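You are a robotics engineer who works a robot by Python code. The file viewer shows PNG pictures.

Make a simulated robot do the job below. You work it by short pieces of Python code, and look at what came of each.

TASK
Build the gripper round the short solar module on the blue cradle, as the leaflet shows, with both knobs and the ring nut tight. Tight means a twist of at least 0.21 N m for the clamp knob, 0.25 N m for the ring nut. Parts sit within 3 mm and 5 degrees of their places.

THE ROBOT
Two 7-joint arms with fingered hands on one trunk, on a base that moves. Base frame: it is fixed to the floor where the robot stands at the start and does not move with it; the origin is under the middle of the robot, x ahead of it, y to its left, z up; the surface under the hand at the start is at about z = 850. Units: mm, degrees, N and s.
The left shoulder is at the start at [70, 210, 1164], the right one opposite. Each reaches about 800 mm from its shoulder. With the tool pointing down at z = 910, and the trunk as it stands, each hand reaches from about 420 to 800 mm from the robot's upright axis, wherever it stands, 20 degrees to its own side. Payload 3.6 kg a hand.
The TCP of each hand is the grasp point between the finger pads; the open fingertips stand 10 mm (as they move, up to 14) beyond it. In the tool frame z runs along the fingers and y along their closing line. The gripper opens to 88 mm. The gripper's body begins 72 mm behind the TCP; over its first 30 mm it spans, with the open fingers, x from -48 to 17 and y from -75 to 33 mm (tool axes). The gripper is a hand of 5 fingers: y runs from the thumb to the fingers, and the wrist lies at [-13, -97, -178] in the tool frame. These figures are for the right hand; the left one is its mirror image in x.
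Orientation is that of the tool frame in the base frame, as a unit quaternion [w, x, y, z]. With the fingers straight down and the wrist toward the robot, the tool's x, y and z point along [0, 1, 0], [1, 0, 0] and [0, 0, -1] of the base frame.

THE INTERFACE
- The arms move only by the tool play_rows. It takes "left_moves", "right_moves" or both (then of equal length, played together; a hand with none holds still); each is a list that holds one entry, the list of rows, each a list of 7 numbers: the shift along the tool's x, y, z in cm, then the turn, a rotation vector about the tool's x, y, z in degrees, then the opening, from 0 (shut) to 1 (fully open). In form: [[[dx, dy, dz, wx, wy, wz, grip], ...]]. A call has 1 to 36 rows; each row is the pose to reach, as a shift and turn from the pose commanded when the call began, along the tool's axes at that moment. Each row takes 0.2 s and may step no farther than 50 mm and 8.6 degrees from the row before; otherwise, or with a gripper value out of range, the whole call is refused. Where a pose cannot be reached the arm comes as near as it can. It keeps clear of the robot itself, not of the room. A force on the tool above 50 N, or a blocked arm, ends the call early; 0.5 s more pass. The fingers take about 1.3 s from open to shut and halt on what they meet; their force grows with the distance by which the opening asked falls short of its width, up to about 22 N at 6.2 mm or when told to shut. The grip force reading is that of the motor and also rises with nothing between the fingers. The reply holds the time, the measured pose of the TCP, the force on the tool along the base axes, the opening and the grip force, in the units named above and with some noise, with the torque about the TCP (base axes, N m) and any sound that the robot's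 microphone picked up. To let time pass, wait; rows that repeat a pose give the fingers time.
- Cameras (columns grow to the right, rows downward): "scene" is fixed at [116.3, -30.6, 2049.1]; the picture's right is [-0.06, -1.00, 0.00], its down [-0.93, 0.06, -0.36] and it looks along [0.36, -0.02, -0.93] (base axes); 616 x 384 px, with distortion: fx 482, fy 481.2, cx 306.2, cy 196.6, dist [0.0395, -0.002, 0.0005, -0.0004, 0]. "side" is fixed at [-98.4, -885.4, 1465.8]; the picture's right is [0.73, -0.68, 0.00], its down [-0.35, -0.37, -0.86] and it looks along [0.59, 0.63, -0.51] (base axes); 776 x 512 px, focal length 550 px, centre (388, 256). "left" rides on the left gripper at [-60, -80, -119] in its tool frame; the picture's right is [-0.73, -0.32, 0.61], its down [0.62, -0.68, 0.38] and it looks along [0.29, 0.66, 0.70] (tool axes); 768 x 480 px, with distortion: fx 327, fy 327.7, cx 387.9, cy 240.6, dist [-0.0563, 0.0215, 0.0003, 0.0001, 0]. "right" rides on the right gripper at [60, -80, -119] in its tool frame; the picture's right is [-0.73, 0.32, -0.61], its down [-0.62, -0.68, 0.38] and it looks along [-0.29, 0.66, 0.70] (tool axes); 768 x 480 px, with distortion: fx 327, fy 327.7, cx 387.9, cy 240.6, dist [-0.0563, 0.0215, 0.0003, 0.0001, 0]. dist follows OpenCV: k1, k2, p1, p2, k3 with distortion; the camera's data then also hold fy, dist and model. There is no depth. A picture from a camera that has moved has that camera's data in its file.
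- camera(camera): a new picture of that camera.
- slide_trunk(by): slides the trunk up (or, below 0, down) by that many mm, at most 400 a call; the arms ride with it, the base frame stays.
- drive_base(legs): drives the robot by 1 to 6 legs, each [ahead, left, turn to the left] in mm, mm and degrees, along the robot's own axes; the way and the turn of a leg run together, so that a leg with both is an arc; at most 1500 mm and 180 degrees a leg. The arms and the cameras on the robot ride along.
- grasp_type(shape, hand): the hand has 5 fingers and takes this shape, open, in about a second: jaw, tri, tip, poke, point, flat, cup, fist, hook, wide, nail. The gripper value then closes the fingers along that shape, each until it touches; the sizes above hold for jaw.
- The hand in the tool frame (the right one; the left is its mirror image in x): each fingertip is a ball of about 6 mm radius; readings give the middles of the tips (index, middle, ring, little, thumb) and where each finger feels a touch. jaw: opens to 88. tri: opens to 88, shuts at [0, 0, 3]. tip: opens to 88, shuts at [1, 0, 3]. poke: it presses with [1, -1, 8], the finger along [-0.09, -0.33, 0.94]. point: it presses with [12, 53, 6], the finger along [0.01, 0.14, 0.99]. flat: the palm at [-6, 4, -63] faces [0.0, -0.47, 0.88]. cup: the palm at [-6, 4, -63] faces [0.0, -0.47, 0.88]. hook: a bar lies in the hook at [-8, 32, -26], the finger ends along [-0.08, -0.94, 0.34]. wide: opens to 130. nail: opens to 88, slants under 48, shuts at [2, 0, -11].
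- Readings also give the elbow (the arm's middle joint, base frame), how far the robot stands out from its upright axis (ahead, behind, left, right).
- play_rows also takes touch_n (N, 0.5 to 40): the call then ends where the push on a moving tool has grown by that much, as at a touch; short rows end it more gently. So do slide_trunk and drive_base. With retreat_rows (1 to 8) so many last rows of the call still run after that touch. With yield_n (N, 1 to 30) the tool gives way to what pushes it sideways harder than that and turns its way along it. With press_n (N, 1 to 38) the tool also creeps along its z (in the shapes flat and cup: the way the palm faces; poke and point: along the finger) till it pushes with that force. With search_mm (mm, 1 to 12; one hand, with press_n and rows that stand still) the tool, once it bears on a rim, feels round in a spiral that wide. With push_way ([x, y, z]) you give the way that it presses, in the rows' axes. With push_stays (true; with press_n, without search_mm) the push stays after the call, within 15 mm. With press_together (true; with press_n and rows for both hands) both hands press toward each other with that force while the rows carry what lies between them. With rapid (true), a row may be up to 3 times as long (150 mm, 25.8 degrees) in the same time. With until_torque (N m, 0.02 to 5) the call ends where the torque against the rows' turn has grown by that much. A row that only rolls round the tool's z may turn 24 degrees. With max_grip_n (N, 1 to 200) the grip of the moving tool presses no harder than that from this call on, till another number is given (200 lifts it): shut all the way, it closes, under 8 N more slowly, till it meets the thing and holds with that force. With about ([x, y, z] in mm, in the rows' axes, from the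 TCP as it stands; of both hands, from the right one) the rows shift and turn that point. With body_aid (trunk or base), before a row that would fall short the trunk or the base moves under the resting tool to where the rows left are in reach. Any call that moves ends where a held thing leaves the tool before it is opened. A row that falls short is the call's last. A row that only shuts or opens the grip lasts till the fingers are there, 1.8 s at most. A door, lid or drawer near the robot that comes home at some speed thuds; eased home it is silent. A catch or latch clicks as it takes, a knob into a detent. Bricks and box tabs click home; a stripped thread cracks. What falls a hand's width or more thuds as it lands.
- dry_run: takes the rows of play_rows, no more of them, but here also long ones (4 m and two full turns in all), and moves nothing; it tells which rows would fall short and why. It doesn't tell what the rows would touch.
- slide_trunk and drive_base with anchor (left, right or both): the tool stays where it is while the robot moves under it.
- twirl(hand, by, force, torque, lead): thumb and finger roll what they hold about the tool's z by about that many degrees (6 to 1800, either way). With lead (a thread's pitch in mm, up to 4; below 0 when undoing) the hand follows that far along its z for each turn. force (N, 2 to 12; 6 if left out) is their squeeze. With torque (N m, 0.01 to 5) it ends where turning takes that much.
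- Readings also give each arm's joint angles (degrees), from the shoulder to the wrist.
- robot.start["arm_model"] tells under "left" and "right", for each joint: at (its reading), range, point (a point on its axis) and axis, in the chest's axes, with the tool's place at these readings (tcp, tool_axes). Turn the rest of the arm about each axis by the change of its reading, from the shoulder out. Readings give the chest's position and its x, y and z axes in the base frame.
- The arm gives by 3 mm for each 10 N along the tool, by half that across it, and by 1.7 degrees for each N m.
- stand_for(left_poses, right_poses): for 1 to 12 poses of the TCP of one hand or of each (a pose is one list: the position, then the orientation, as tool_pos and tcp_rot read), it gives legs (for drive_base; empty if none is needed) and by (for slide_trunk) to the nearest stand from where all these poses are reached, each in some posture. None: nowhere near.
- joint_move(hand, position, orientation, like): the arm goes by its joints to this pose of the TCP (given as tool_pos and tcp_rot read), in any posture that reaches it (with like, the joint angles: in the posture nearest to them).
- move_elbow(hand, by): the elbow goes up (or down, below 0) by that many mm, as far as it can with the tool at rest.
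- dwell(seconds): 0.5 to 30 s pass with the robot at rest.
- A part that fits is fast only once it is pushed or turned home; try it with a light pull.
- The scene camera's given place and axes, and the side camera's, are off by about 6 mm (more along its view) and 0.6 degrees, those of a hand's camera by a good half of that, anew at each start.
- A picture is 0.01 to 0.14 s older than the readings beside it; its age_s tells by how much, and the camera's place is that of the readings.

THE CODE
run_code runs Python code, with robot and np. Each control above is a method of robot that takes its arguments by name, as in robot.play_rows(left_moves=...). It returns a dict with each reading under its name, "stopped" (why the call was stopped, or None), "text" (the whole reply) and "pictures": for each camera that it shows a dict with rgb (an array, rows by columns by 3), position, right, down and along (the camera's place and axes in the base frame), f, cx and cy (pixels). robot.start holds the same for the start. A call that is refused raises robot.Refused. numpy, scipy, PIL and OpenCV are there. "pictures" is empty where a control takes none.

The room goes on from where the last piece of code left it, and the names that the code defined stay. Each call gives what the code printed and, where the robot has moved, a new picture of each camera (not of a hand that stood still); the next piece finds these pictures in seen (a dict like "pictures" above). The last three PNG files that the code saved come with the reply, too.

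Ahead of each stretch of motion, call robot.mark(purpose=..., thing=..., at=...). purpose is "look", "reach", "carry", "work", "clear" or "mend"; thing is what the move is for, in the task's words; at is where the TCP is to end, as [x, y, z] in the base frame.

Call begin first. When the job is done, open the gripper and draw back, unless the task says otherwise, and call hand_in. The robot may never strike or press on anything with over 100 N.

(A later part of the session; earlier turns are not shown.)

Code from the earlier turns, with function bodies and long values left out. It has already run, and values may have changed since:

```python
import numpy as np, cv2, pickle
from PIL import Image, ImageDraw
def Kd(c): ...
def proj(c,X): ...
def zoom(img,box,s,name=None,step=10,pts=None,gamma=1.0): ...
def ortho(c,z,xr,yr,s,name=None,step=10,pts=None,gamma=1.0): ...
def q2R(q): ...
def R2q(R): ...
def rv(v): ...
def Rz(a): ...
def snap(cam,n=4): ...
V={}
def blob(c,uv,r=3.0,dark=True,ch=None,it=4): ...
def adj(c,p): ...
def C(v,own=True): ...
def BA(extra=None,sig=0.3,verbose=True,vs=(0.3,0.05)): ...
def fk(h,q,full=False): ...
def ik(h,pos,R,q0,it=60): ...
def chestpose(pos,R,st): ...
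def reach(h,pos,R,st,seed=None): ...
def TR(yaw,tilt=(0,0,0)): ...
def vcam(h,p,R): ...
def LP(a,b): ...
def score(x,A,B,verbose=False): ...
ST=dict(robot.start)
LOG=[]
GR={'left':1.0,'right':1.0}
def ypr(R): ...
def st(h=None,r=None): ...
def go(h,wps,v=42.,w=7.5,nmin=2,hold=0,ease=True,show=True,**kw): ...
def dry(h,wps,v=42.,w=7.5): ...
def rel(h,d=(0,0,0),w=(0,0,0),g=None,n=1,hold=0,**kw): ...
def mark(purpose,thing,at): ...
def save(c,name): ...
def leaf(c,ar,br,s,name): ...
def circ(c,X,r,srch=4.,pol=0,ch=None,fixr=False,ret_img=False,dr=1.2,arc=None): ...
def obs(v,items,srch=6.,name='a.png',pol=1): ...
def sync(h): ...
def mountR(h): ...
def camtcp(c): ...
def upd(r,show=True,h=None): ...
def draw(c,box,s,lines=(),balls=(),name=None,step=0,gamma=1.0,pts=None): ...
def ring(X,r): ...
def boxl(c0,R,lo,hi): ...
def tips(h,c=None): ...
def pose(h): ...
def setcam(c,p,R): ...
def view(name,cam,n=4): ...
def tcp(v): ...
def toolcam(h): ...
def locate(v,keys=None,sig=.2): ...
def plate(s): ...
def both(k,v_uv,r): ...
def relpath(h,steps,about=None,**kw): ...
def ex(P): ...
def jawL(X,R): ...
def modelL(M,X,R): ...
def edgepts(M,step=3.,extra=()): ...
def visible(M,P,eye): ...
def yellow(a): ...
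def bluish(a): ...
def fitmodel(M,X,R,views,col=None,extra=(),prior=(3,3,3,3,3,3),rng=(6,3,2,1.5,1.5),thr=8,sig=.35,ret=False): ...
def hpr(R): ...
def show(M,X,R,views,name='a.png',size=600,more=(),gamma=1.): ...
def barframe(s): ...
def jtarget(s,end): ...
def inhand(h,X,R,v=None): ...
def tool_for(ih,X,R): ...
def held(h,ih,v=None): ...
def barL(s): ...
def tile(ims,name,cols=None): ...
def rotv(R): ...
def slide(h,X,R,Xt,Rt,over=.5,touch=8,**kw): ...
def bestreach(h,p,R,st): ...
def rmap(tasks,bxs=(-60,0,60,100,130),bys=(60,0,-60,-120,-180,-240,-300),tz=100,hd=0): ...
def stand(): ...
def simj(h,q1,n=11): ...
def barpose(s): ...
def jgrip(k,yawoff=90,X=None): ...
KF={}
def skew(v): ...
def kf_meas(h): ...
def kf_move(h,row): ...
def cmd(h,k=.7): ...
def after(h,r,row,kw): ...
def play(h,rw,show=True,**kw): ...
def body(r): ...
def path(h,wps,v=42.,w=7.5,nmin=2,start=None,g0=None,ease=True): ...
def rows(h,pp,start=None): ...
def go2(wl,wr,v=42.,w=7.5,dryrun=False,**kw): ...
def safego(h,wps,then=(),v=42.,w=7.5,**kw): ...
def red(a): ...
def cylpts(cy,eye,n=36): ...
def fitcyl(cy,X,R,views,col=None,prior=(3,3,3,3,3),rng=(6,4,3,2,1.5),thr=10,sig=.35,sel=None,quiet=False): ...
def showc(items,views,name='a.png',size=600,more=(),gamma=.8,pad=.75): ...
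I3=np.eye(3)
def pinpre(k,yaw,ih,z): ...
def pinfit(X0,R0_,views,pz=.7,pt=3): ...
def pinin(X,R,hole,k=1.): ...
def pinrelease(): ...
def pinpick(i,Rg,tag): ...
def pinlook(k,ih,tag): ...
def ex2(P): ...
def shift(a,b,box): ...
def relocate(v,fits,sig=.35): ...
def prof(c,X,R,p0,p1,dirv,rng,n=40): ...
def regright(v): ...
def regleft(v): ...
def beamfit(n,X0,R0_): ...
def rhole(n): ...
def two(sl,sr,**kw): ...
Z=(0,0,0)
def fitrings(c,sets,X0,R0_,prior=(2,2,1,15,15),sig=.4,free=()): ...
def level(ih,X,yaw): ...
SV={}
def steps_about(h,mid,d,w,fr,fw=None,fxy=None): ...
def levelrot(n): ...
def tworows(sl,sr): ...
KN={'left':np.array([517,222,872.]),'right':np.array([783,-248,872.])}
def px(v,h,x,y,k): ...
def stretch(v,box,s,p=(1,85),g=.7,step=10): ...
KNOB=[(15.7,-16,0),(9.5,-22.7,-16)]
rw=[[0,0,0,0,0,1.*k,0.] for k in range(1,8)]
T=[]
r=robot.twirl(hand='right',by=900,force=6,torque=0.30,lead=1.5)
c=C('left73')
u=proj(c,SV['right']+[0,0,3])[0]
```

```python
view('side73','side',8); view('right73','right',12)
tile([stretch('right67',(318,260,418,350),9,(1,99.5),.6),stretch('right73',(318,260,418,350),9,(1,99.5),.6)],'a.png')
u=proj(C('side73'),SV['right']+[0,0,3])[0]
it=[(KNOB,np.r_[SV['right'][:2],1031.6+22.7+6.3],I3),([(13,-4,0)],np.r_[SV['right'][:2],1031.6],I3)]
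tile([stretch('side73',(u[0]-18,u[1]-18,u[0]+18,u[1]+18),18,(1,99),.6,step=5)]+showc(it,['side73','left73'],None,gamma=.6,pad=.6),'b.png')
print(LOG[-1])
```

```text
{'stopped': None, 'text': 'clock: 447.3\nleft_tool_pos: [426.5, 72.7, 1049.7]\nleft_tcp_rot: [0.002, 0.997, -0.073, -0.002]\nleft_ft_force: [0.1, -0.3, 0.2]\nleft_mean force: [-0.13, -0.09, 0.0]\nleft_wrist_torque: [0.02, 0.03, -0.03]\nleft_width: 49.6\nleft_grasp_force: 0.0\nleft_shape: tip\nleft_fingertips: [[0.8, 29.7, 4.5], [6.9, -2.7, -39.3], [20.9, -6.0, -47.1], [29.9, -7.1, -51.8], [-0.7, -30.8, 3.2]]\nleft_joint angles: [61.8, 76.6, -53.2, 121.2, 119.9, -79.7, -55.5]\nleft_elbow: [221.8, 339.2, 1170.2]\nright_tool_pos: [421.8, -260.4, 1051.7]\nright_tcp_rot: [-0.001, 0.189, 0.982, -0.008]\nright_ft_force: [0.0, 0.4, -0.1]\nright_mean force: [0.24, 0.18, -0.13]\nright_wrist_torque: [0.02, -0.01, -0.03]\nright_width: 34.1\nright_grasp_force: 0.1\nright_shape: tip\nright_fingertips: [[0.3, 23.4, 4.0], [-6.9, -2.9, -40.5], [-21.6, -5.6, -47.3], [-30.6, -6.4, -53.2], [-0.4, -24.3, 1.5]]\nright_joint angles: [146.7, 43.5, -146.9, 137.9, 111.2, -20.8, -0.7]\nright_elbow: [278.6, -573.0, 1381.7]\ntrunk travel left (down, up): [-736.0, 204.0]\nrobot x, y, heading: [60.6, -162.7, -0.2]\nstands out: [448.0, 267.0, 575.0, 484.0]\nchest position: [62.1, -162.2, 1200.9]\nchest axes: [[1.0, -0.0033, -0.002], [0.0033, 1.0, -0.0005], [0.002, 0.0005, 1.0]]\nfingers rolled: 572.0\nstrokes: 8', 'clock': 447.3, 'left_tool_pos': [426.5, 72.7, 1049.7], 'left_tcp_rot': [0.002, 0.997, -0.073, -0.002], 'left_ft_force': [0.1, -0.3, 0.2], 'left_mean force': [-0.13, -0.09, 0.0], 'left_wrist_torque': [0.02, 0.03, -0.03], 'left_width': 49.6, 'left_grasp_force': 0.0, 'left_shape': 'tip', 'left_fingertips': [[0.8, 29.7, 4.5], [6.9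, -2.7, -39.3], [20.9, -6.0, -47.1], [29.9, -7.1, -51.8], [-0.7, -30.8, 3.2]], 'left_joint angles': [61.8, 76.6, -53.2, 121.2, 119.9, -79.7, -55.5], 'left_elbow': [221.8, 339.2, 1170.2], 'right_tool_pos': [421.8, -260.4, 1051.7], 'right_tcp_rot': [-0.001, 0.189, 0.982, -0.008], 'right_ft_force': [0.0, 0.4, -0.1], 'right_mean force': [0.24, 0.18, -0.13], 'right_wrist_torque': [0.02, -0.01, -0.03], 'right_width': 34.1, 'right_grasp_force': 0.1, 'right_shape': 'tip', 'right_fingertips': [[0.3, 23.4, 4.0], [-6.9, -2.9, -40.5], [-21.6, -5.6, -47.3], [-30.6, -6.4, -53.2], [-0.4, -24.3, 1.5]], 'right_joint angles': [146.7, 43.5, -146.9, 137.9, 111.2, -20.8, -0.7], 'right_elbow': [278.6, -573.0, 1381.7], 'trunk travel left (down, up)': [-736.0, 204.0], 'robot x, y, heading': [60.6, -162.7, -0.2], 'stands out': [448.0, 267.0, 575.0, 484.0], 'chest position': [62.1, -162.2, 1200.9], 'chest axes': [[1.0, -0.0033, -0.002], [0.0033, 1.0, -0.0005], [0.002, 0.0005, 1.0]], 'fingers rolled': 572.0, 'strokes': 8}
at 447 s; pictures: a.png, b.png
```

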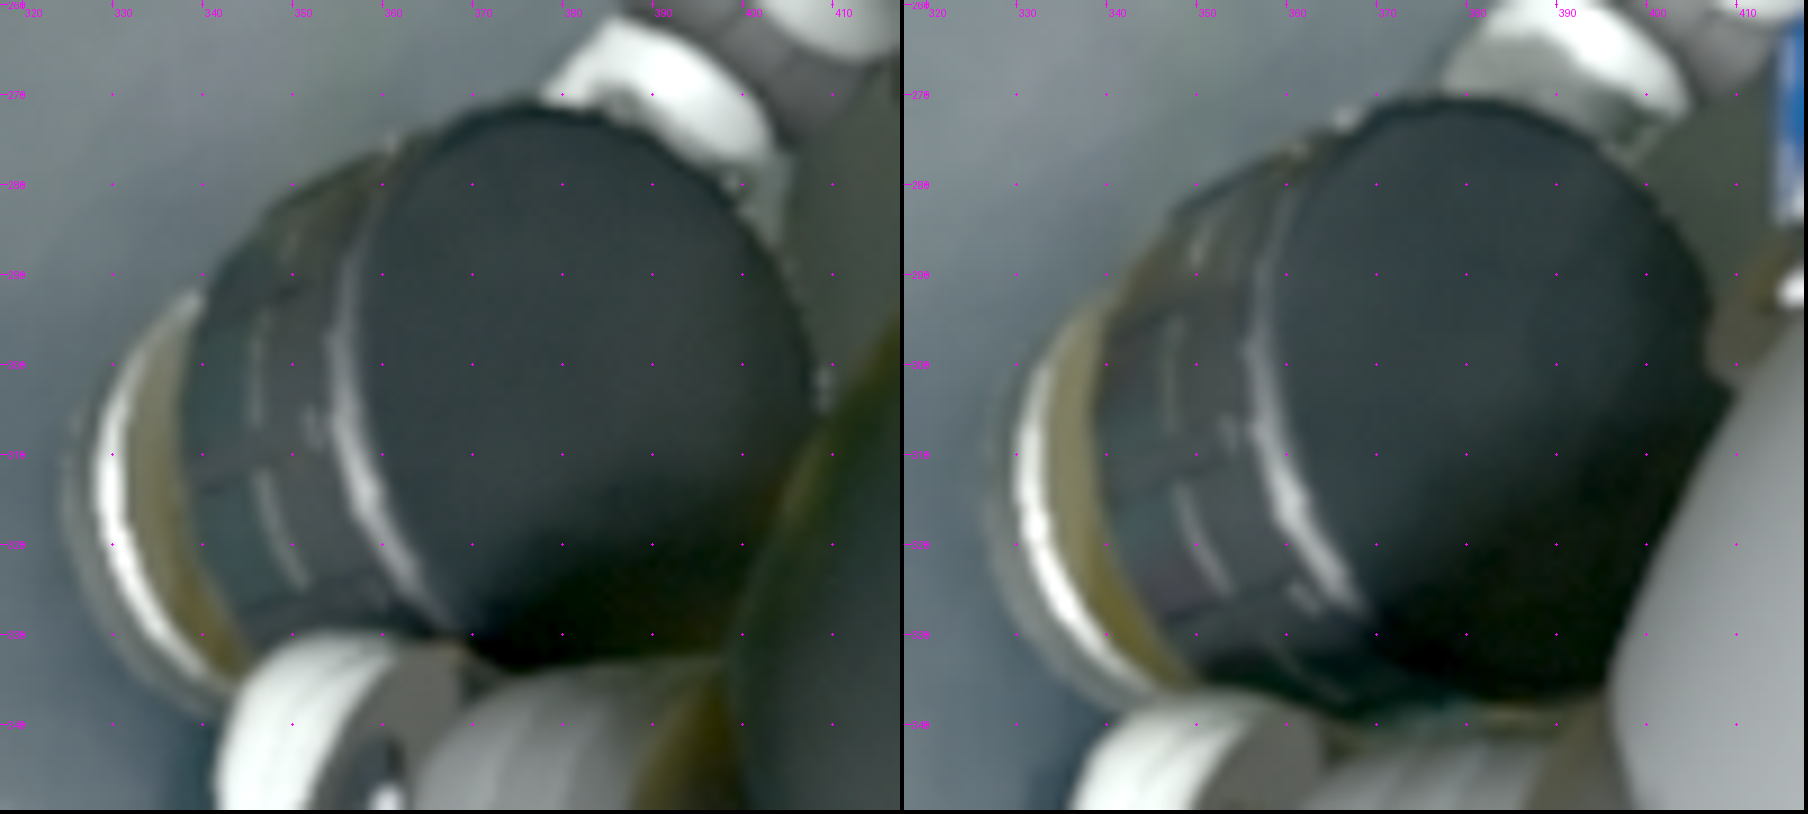

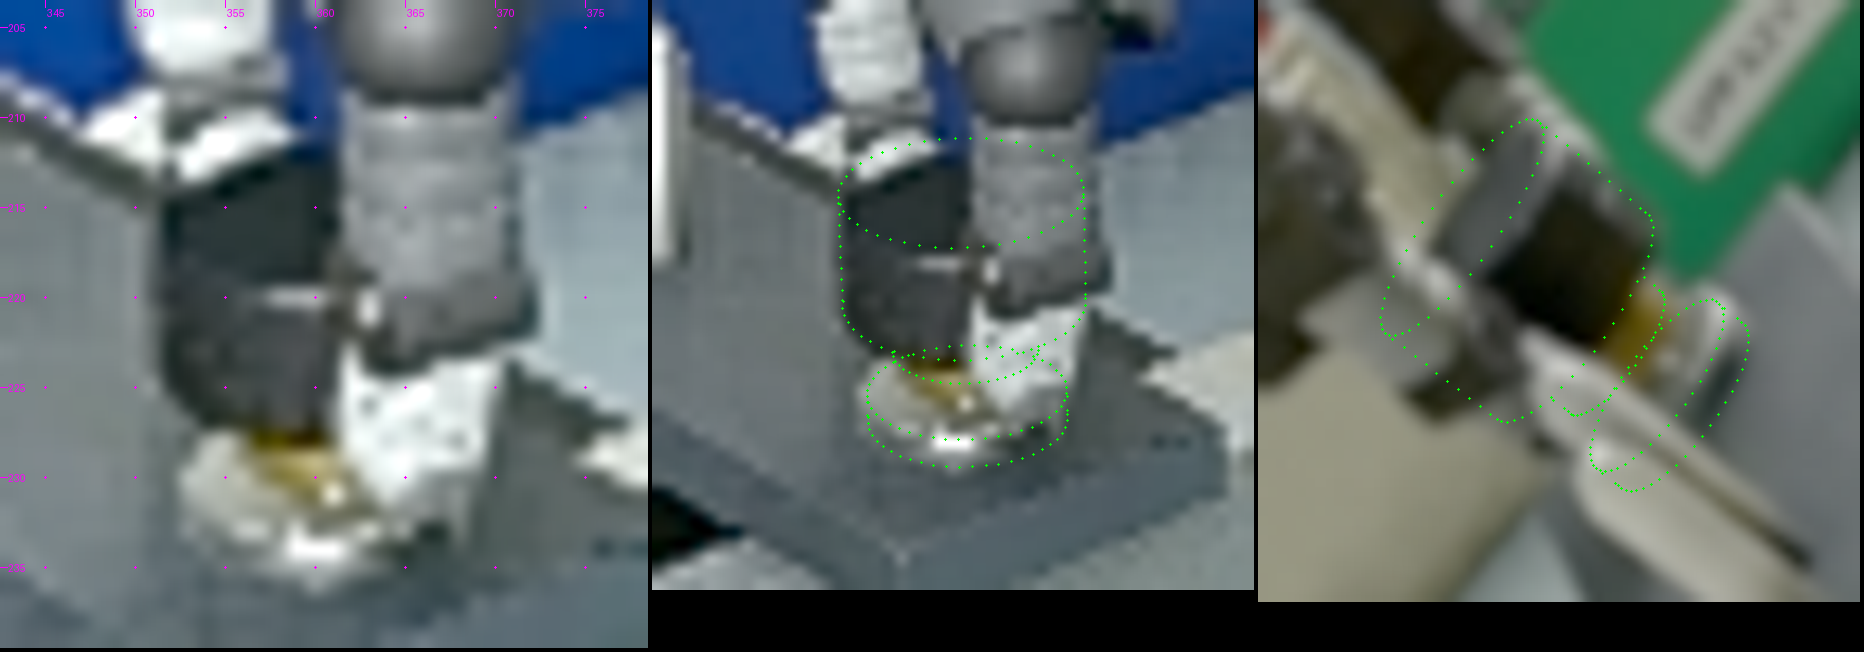

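```python
ims=[]
for v in ['left69','left72','left73']:
    c=C(v); u=proj(c,SV['right']+[0,0,3])[0]
    ims.append(stretch(v,(u[0]-22,u[1]-22,u[0]+22,u[1]+22),14,(1,99),.6,step=5))
for v in ['left69','left72','left73']: ims+=showc(it,[v],None,gamma=.6,pad=.6,size=616)
tile(ims,'a.png',3)
```

```text
at 447 s; pictures: a.png
```

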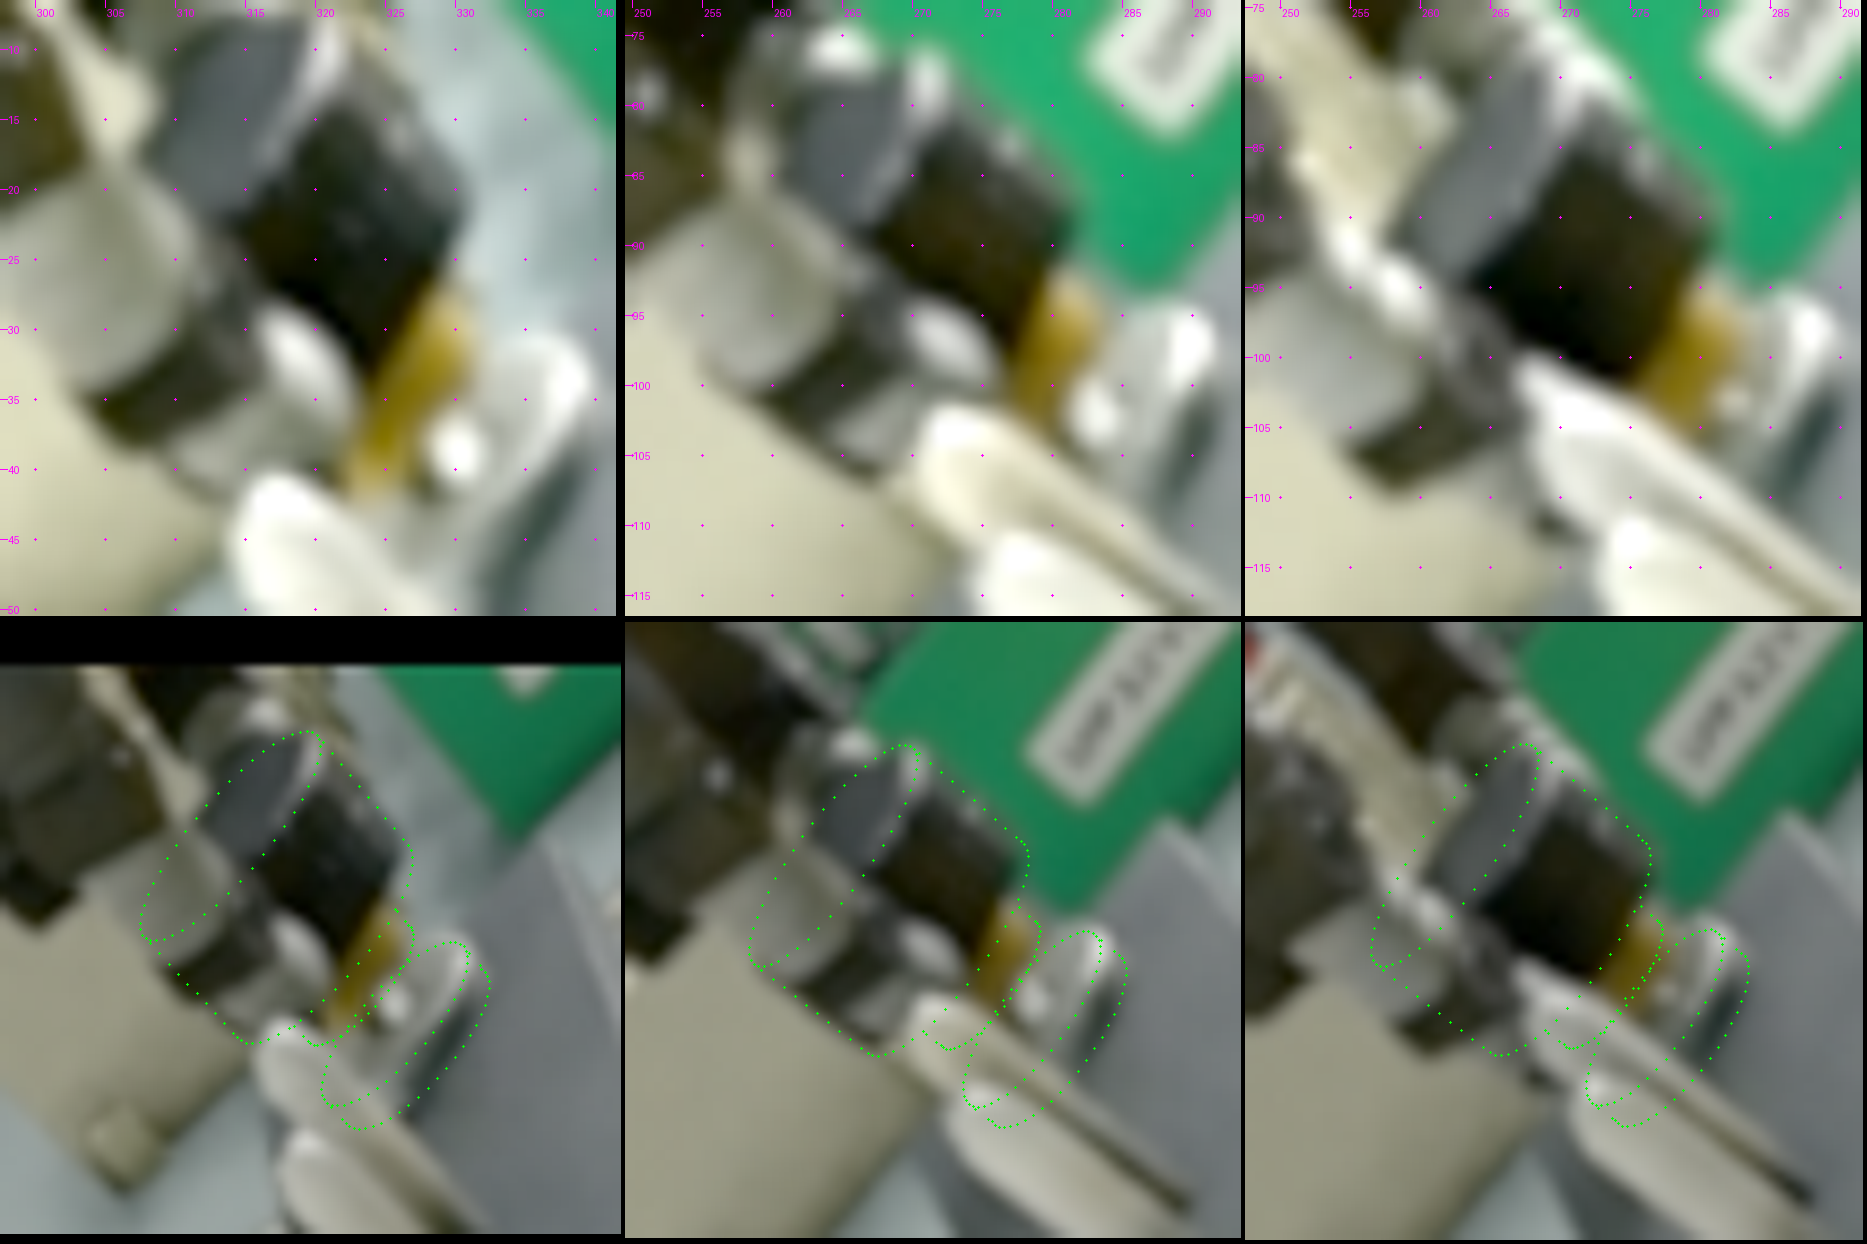

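```python
mark('work','right clamp knob',pose('right')[0]-[0,0,3])
r=robot.twirl(hand='right',by=900,force=6,lead=1.3); upd(r,h='right'); KF.pop('right',None); GR['right']=ST['right_width']/88
view('left74','left',8); view('right74','right',8)
c=C('left74'); u=proj(c,SV['right']+[0,0,3])[0]
tile([stretch('right74',(302,255,422,370),7,(1,99.5),.6),stretch('left74',(u[0]-24,u[1]-24,u[0]+24,u[1]+24),16,(1,99),.6,step=5)],'b.png')
```

```text
t=522.7 stopped=None base=[60.6, -162.7, -0.2] chest z=1201.2
  right [ 410.8  -268.67 1047.57] ypr [131.28   0.01   1.24] F [-0.8, 0.1, -0.3] T [0.03, -0.01, 0.01] w 36.3 g 0.0 q [ 102.   49. -100.  118.  132.  -72.  -70.]
   * right_mean force [-1.76, -1.1, 0.71]
   * fingers rolled 872.0
   * strokes 22
at 523 s; pictures: scene, right, side, b.png
```

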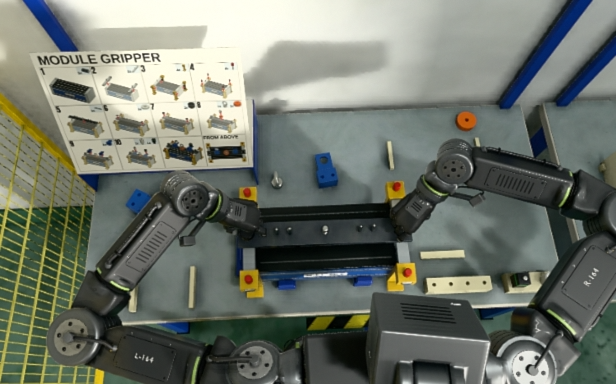

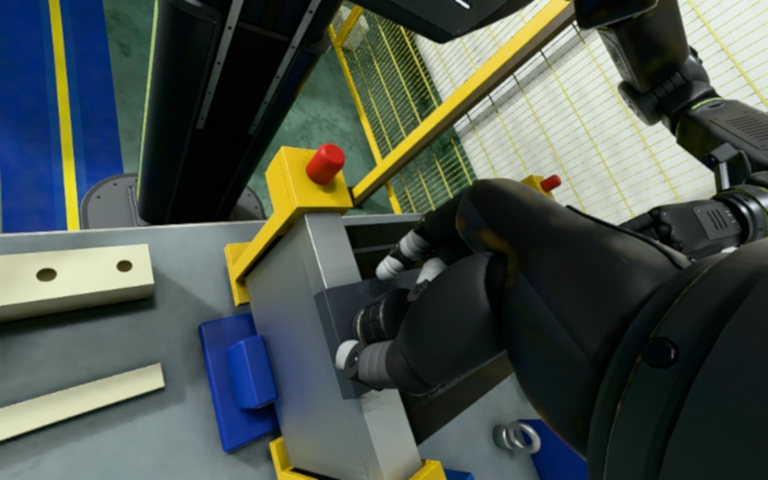

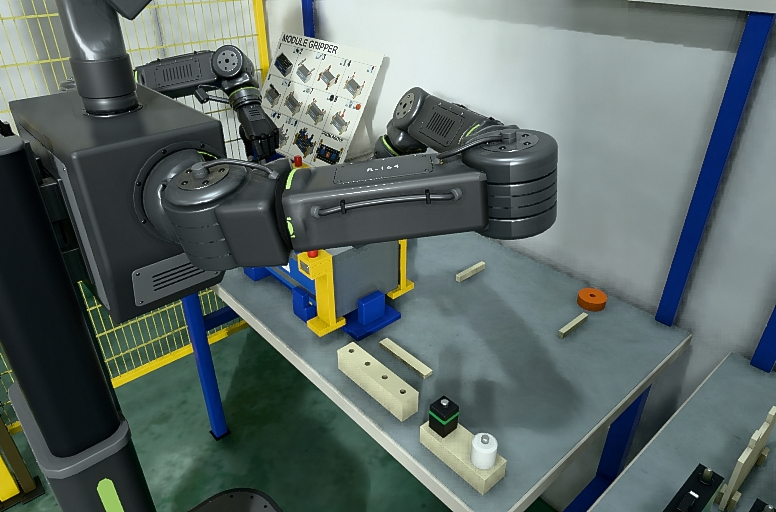

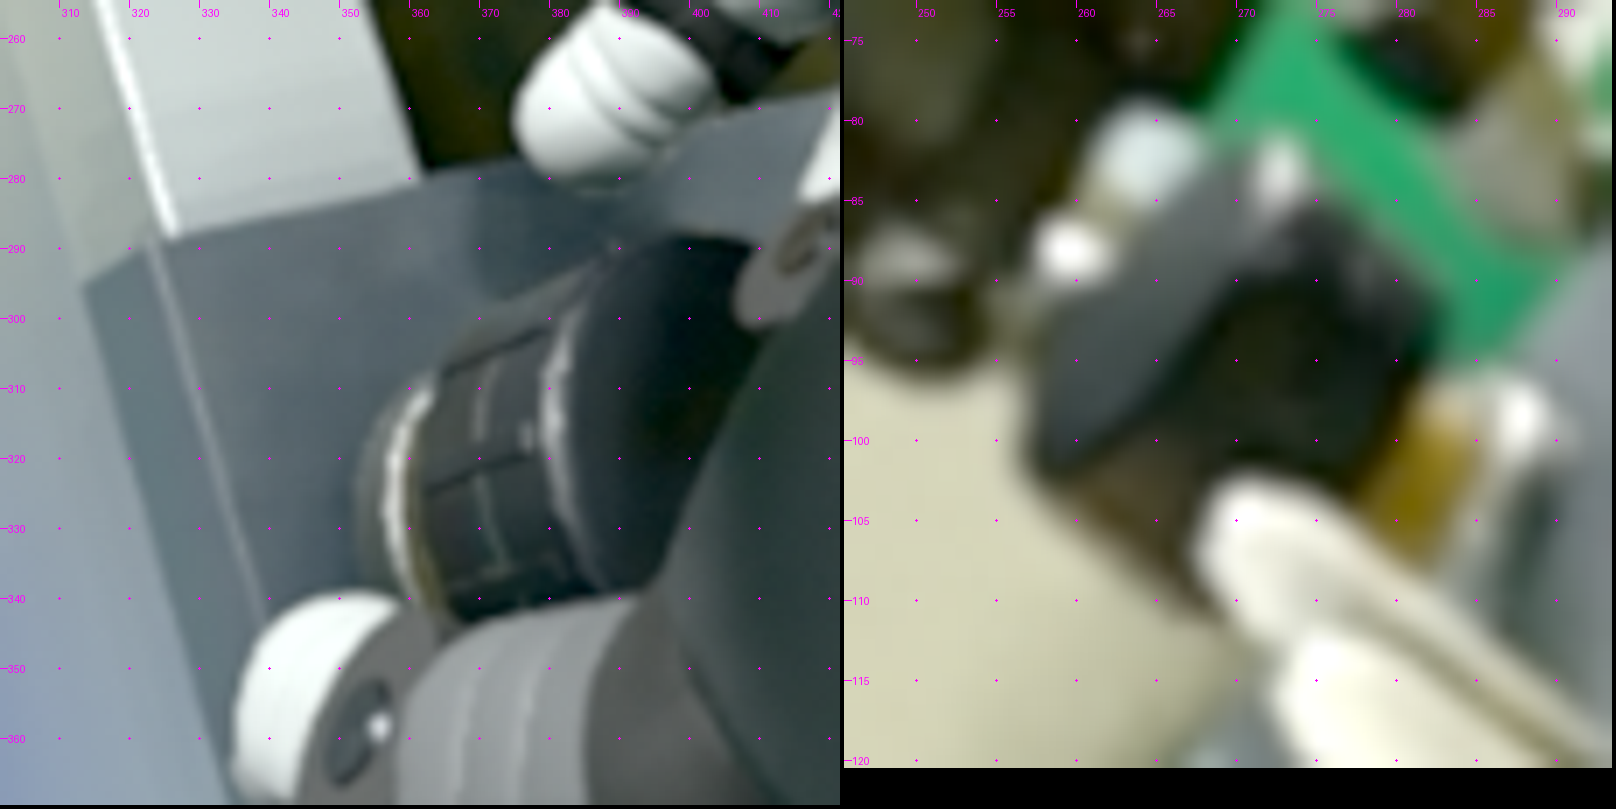

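```python
h='right'
KS=[(15.2,-.6,[(383,298),(379.3,308),(378.8,318),(381.3,329),(387,338),(390,291),(398,288.2),(405,288.8)]),
(15.4,-8,[(371.5,306),(370,316),(370.5,323),(373,335)]),(15.4,-15.5,[(363.5,309),(361,320),(362,333),(367,343)])]
X,R=fitrings(C('right74'),KS,np.array([421.5,-261.3,1054.5]),I3,prior=(2,2,.5,.3,.3)); p,Rt=tcp('right74'); print(h,'in tool',Rt.T@(X-p)); KN[h]=X
tile(showc([(KNOB,X,I3),([(13,-4,0)],np.r_[X[:2],1031.6],I3)],['right74','left74'],None,gamma=.6,pad=.6),'a.png')
Rn=TR(118); pn=X-Rn@np.array([0,-1.2,-4.8])
dry(h,[(pn,Rn,.5),(pn,TR(70),.5)])
```

```text
rings [ 421.61 -259.85 1054.23] normal [-0. -0.  1.] dr 0.0 sd [0.12 0.43 0.56 0.31 0.31 0.5 ] rms px 0.34257293891535784
right in tool [-13.79  -0.5   -6.97]
11 rows: every row is in reach
right fingertips at the last pose, as now bent (base frame): [[430.0, -237.0, 1046.0], [427.0, -264.0, 1089.0], [439.0, -272.0, 1097.0], [447.0, -276.0, 1102.0], [413.0, -283.0, 1047.0]]
at 523 s; pictures: scene, side, a.png
```

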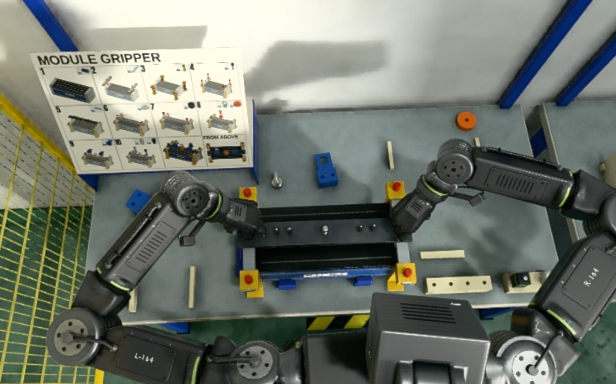

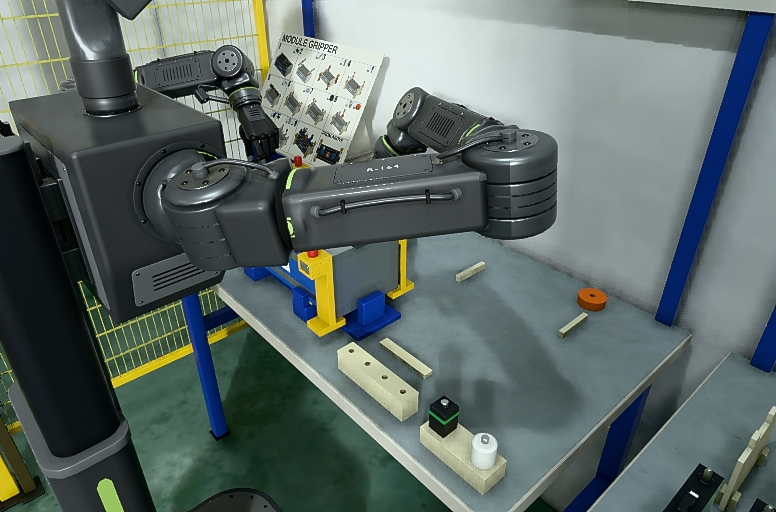

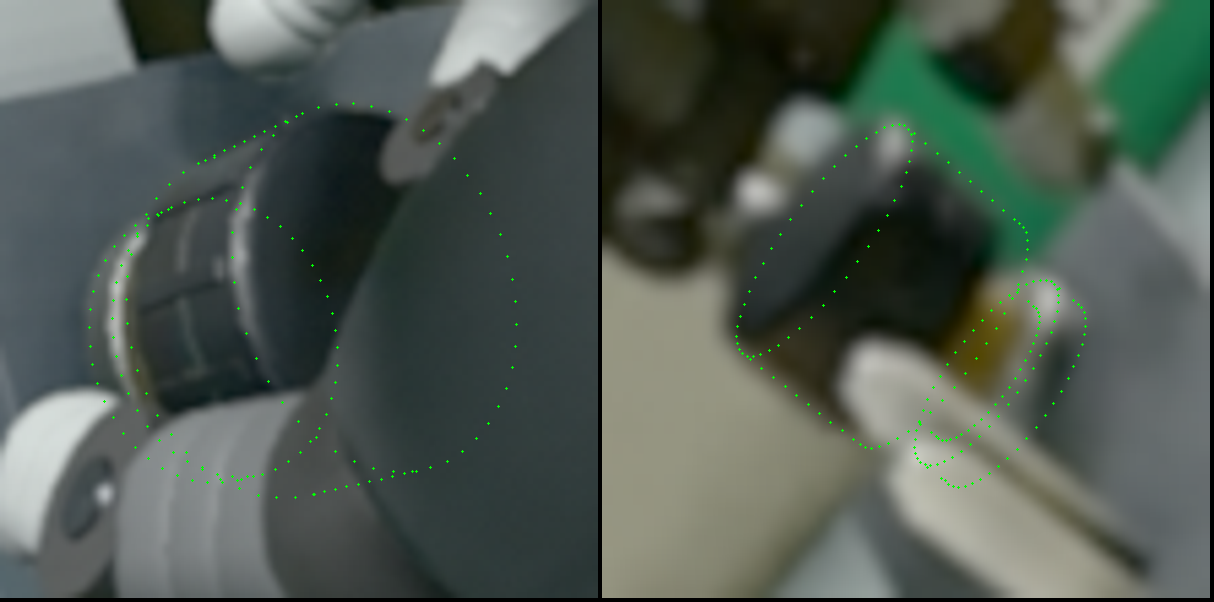

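```python
X=np.array([421.6,-260.4,1055.2]); Rn=TR(118); pn=X-Rn@np.array([0,-1.2,-4.8])
mark('reach','right clamp knob',pn)
go(h,[(pn,Rn,.48)],v=12,w=6)
view('right75','right',8)
Xf,R=fitcyl([(15.3,-15.5,-.3)],X,I3,['right75'],prior=(2,2,.4,.1,.1),rng=(4,3,2,1.5)); p,Rt=tcp('right75'); print(Rt.T@(Xf-p))
tile(showc([(KNOB,Xf,I3),([(13,-4,0)],np.r_[Xf[:2],1031.6],I3)],['right75'],None,gamma=.6,pad=.6,size=800)+[stretch('right75',(318,260,418,350),8.8,(1,99.5),.6)],'a.png')
```

```text
t=524.2 stopped=None base=[60.6, -162.7, -0.2] chest z=1201.2
  right [ 422.28 -259.06 1051.58] ypr [118.23   0.27   0.12] F [-0.7, 0.4, -0.1] T [0.0, 0.01, 0.02] w 41.4 g 0.1 q [ 103.   51. -100.  120.  128.  -65.  -59.]
   * right joints allow a turn about the tool's z of [70.0, -110.0]
  track err right [ 1.24  0.28  1.18 -0.29 -0.02  0.23]
cyl [ 421.82 -260.87 1055.41] tilt [0.01 0.  ] sd [0.13 0.29 0.36 0.1  0.1 ] [(60, 0.55)]
[ 1.27 -1.39 -3.83]
at 524 s; pictures: scene, right, side, a.png
```

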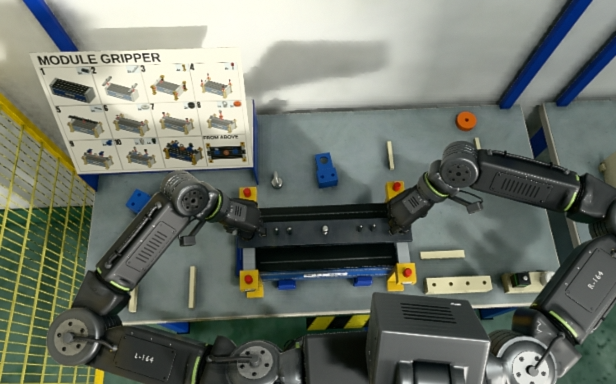

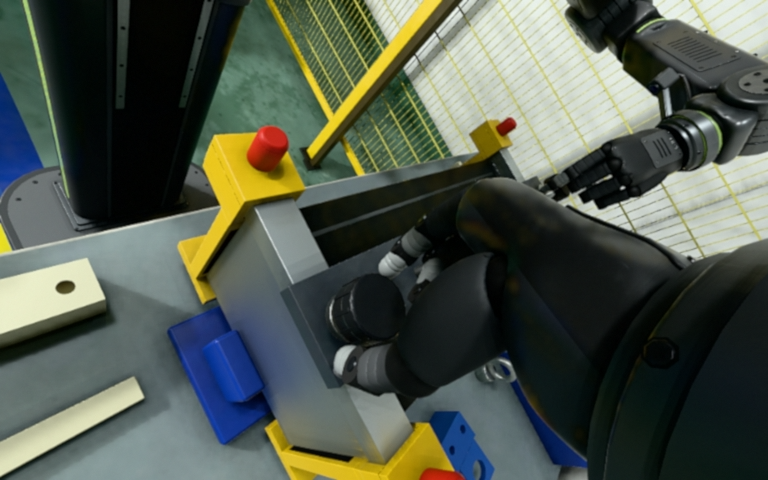

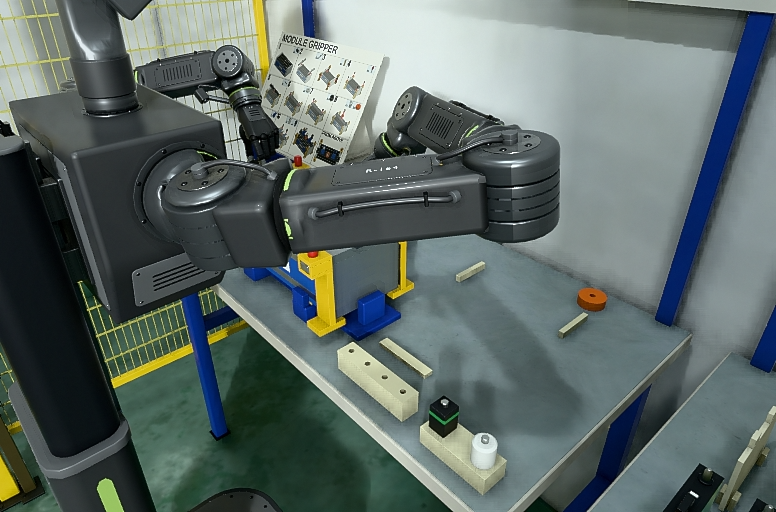

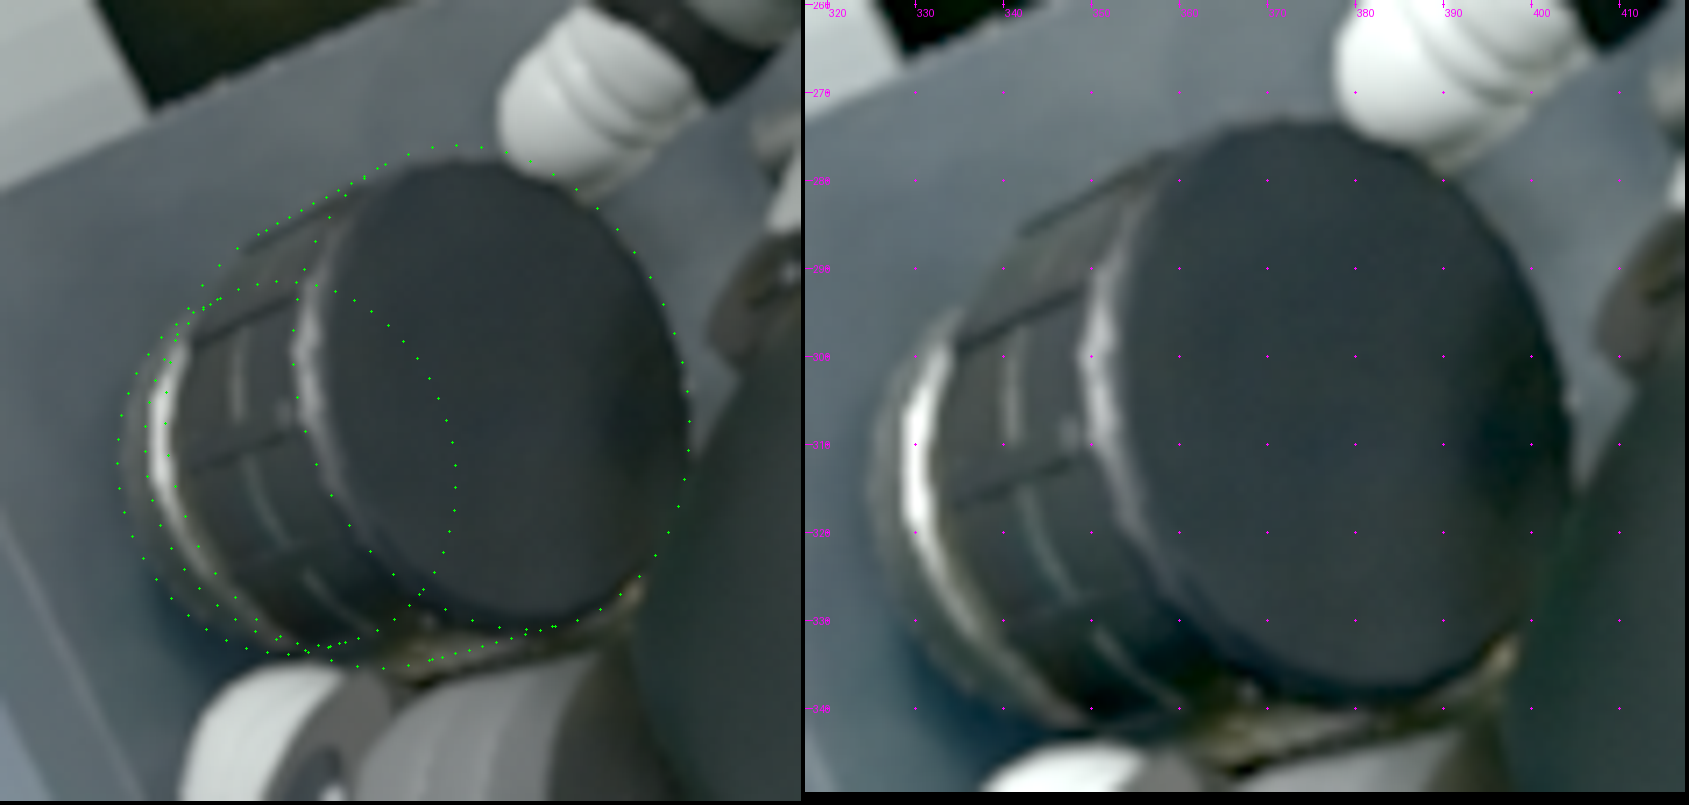

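```python
d=pose(h)[1]@np.array([1.0,-.3,1.0])
relpath(h,[(d,Z,.45),(d,Z,0.),(d,Z,0.)]); print(np.array(ST[h+'_fingertips'])[[0,4]])
view('right76','right',6)
mark('work','right clamp knob',pose('right')[0])
rw=[[0,0,0,0,0,1.5*k,0.] for k in range(1,35)]
r=play(h,rw,until_torque=0.32,about=[0.,-1.2,0]); print(np.array(ST[h+'_fingertips'])[[0,4]])
view('right77','right',6)
tile([stretch('right76',(318,260,418,350),8.8,(1,99.5),.6),stretch('right77',(318,260,418,350),8.8,(1,99.5),.6)],'a.png')
```

```text
t=526.2 stopped=None base=[60.5, -162.7, -0.2] chest z=1201.2
  right [ 420.25 -260.19 1049.83] ypr [118.35   0.32   0.18] F [-2.2, -0.8, -0.3] T [-0.03, 0.03, 0.02] w 21.7 g 22.0 q [ 103.   51. -100.  120.  128.  -64.  -59.]
   * right_mean force [-2.18, -0.4, -0.09]
   * right_touch [[-0.5, 14.3, 3.3], None, None, None, [-1.0, -17.3, 2.0]]
   * right joints allow a turn about the tool's z of [70.0, -110.0]
  track err right [-0.34 -0.27 -0.16 -0.22  0.02  0.23]
[[ -0.5  16.7   3.4]
 [ -0.6 -19.1   1.3]]
t=531.8 stopped=stopped in row 18 (right hand): the torque grew by the amount asked; the commanded pose is now the measured one base=[60.6, -162.7, -0.2] chest z=1199.8
  right [ 422.41 -259.4  1049.99] ypr [94.08  0.24  0.04] F [3.2, 1.1, -0.9] T [0.1, 0.04, 0.31] w 21.9 g 22.0 q [ 109.   57. -105.  129.  117.  -52.  -32.]
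   * right_touch [[0.9, 13.7, 3.3], None, None, None, [-1.1, -16.1, 0.9]]
   * right joints allow a turn about the tool's z of [40.0, -130.0]
   * stopped in row 18 (right hand) the torque grew by the amount asked; the commanded pose is now the measured one
[[  1.7  17.3   2.1]
 [ -2.  -20.6   2.3]]
at 532 s; pictures: scene, right, side, a.png
```

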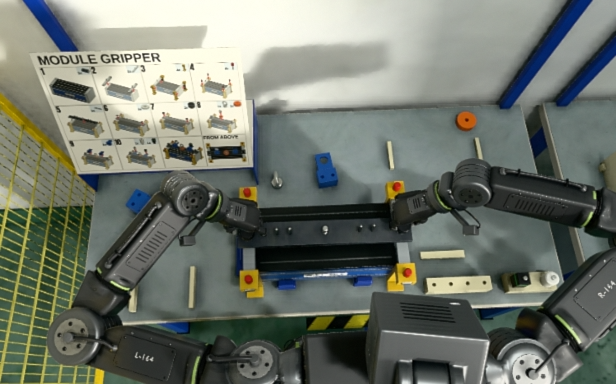

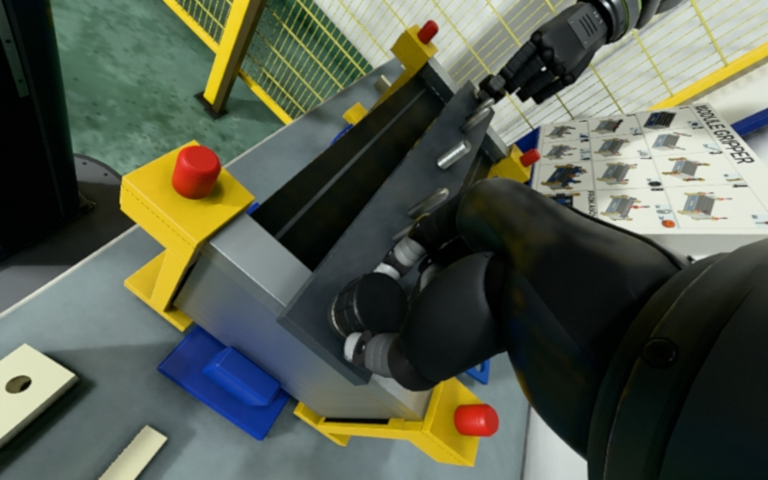

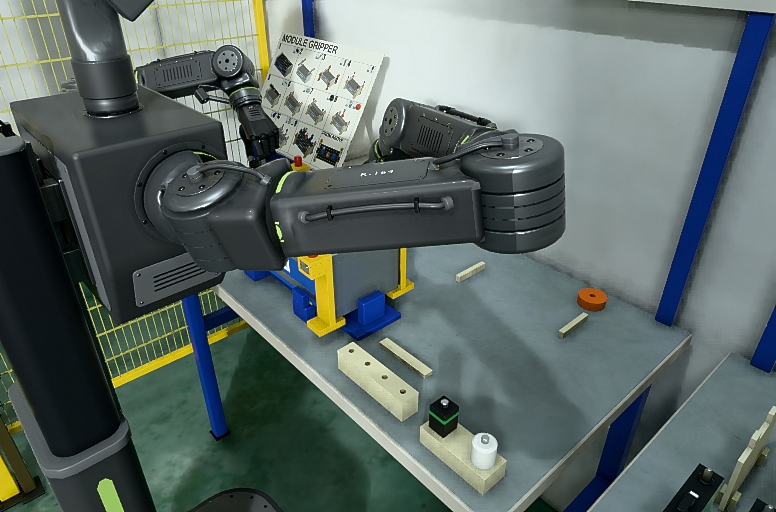

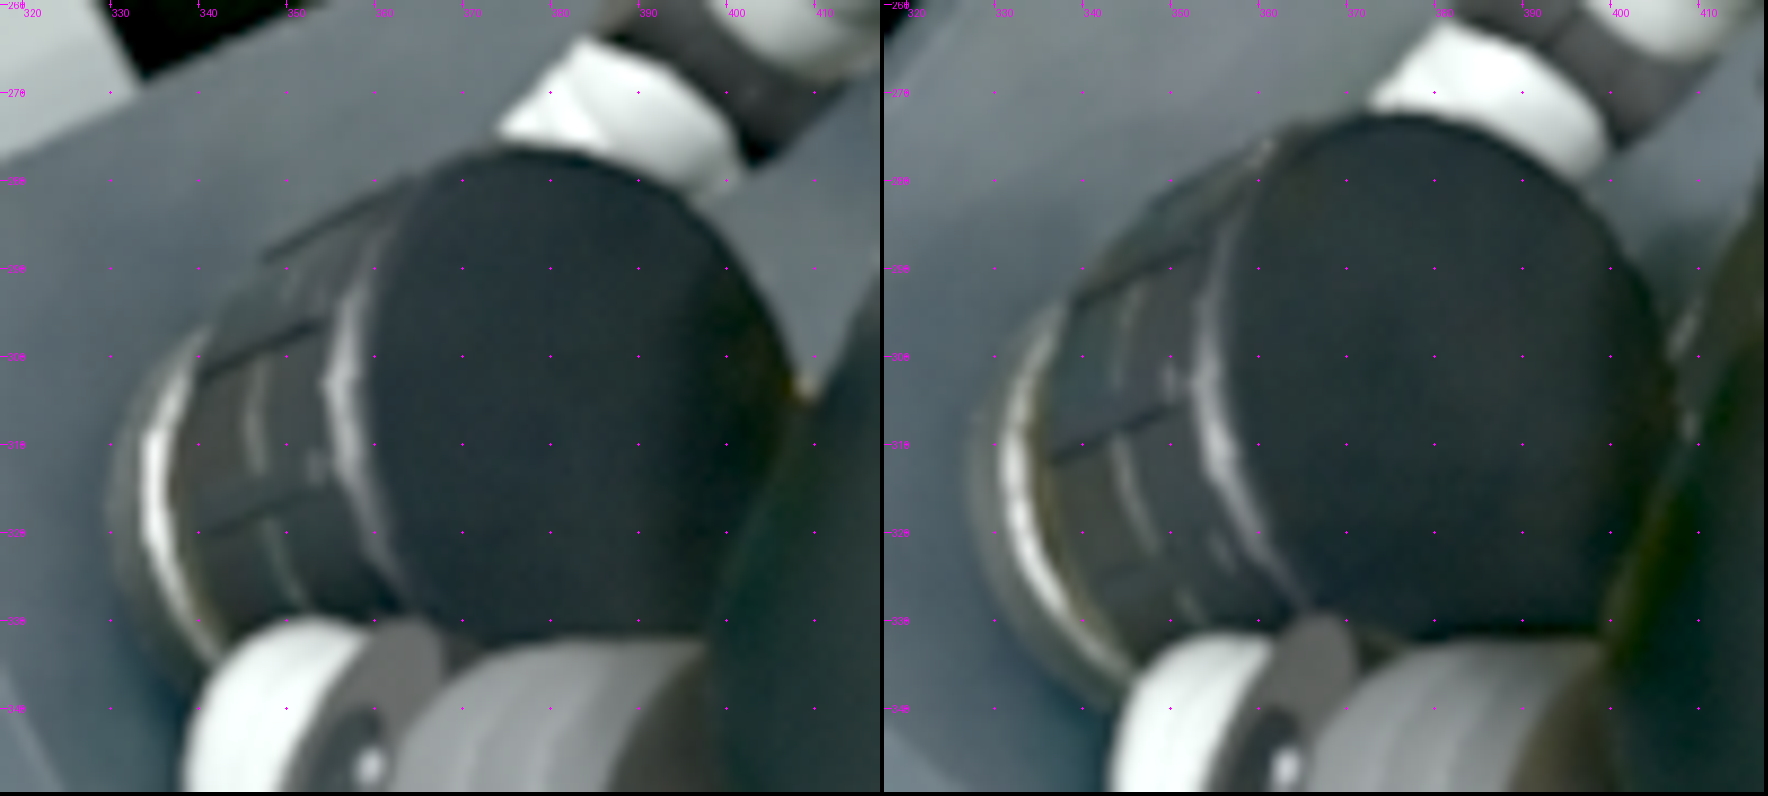

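```python
def bestviews(X,n=8,minc=.6,names=None):
    L=[]
    for v in names or V:
        try: c=C(v)
        except Exception as e: continue
        d=(np.array(X)-c['position'])
        if d@c['along']<50: continue
        u=proj(c,X)[0]; Hh,Ww=c['rgb'].shape[:2]
        if d@c['along']/np.linalg.norm(d)>minc and 15<u[0]<Ww-15 and 15<u[1]<Hh-15: L.append((round(float(np.linalg.norm(d)/c['f']),2),v,np.round(u),round(np.degrees(np.arcsin(-d[2]/np.linalg.norm(d))))))
    L.sort(key=lambda a:a[0]); return L[:n]
RN=np.array([620,15,875.])
ims=[]
for v in ['left61','left62','left63','right34','right35','right37','right15','right20','left41','right74','right75','scene61']:
    c=C(v); u=proj(c,RN)[0]; k=np.linalg.norm(RN-c['position'])/c['f']; m=45/k
    ims.append(zoom(c,(u[0]-m,u[1]-m,u[0]+m,u[1]+m),230/m,step=10,gamma=.7)); ImageDraw.Draw(ims[-1]).text((4,440),v,fill=(255,0,0))
tile(ims,'a.png',4)
```

```text
at 532 s; pictures: a.png
```

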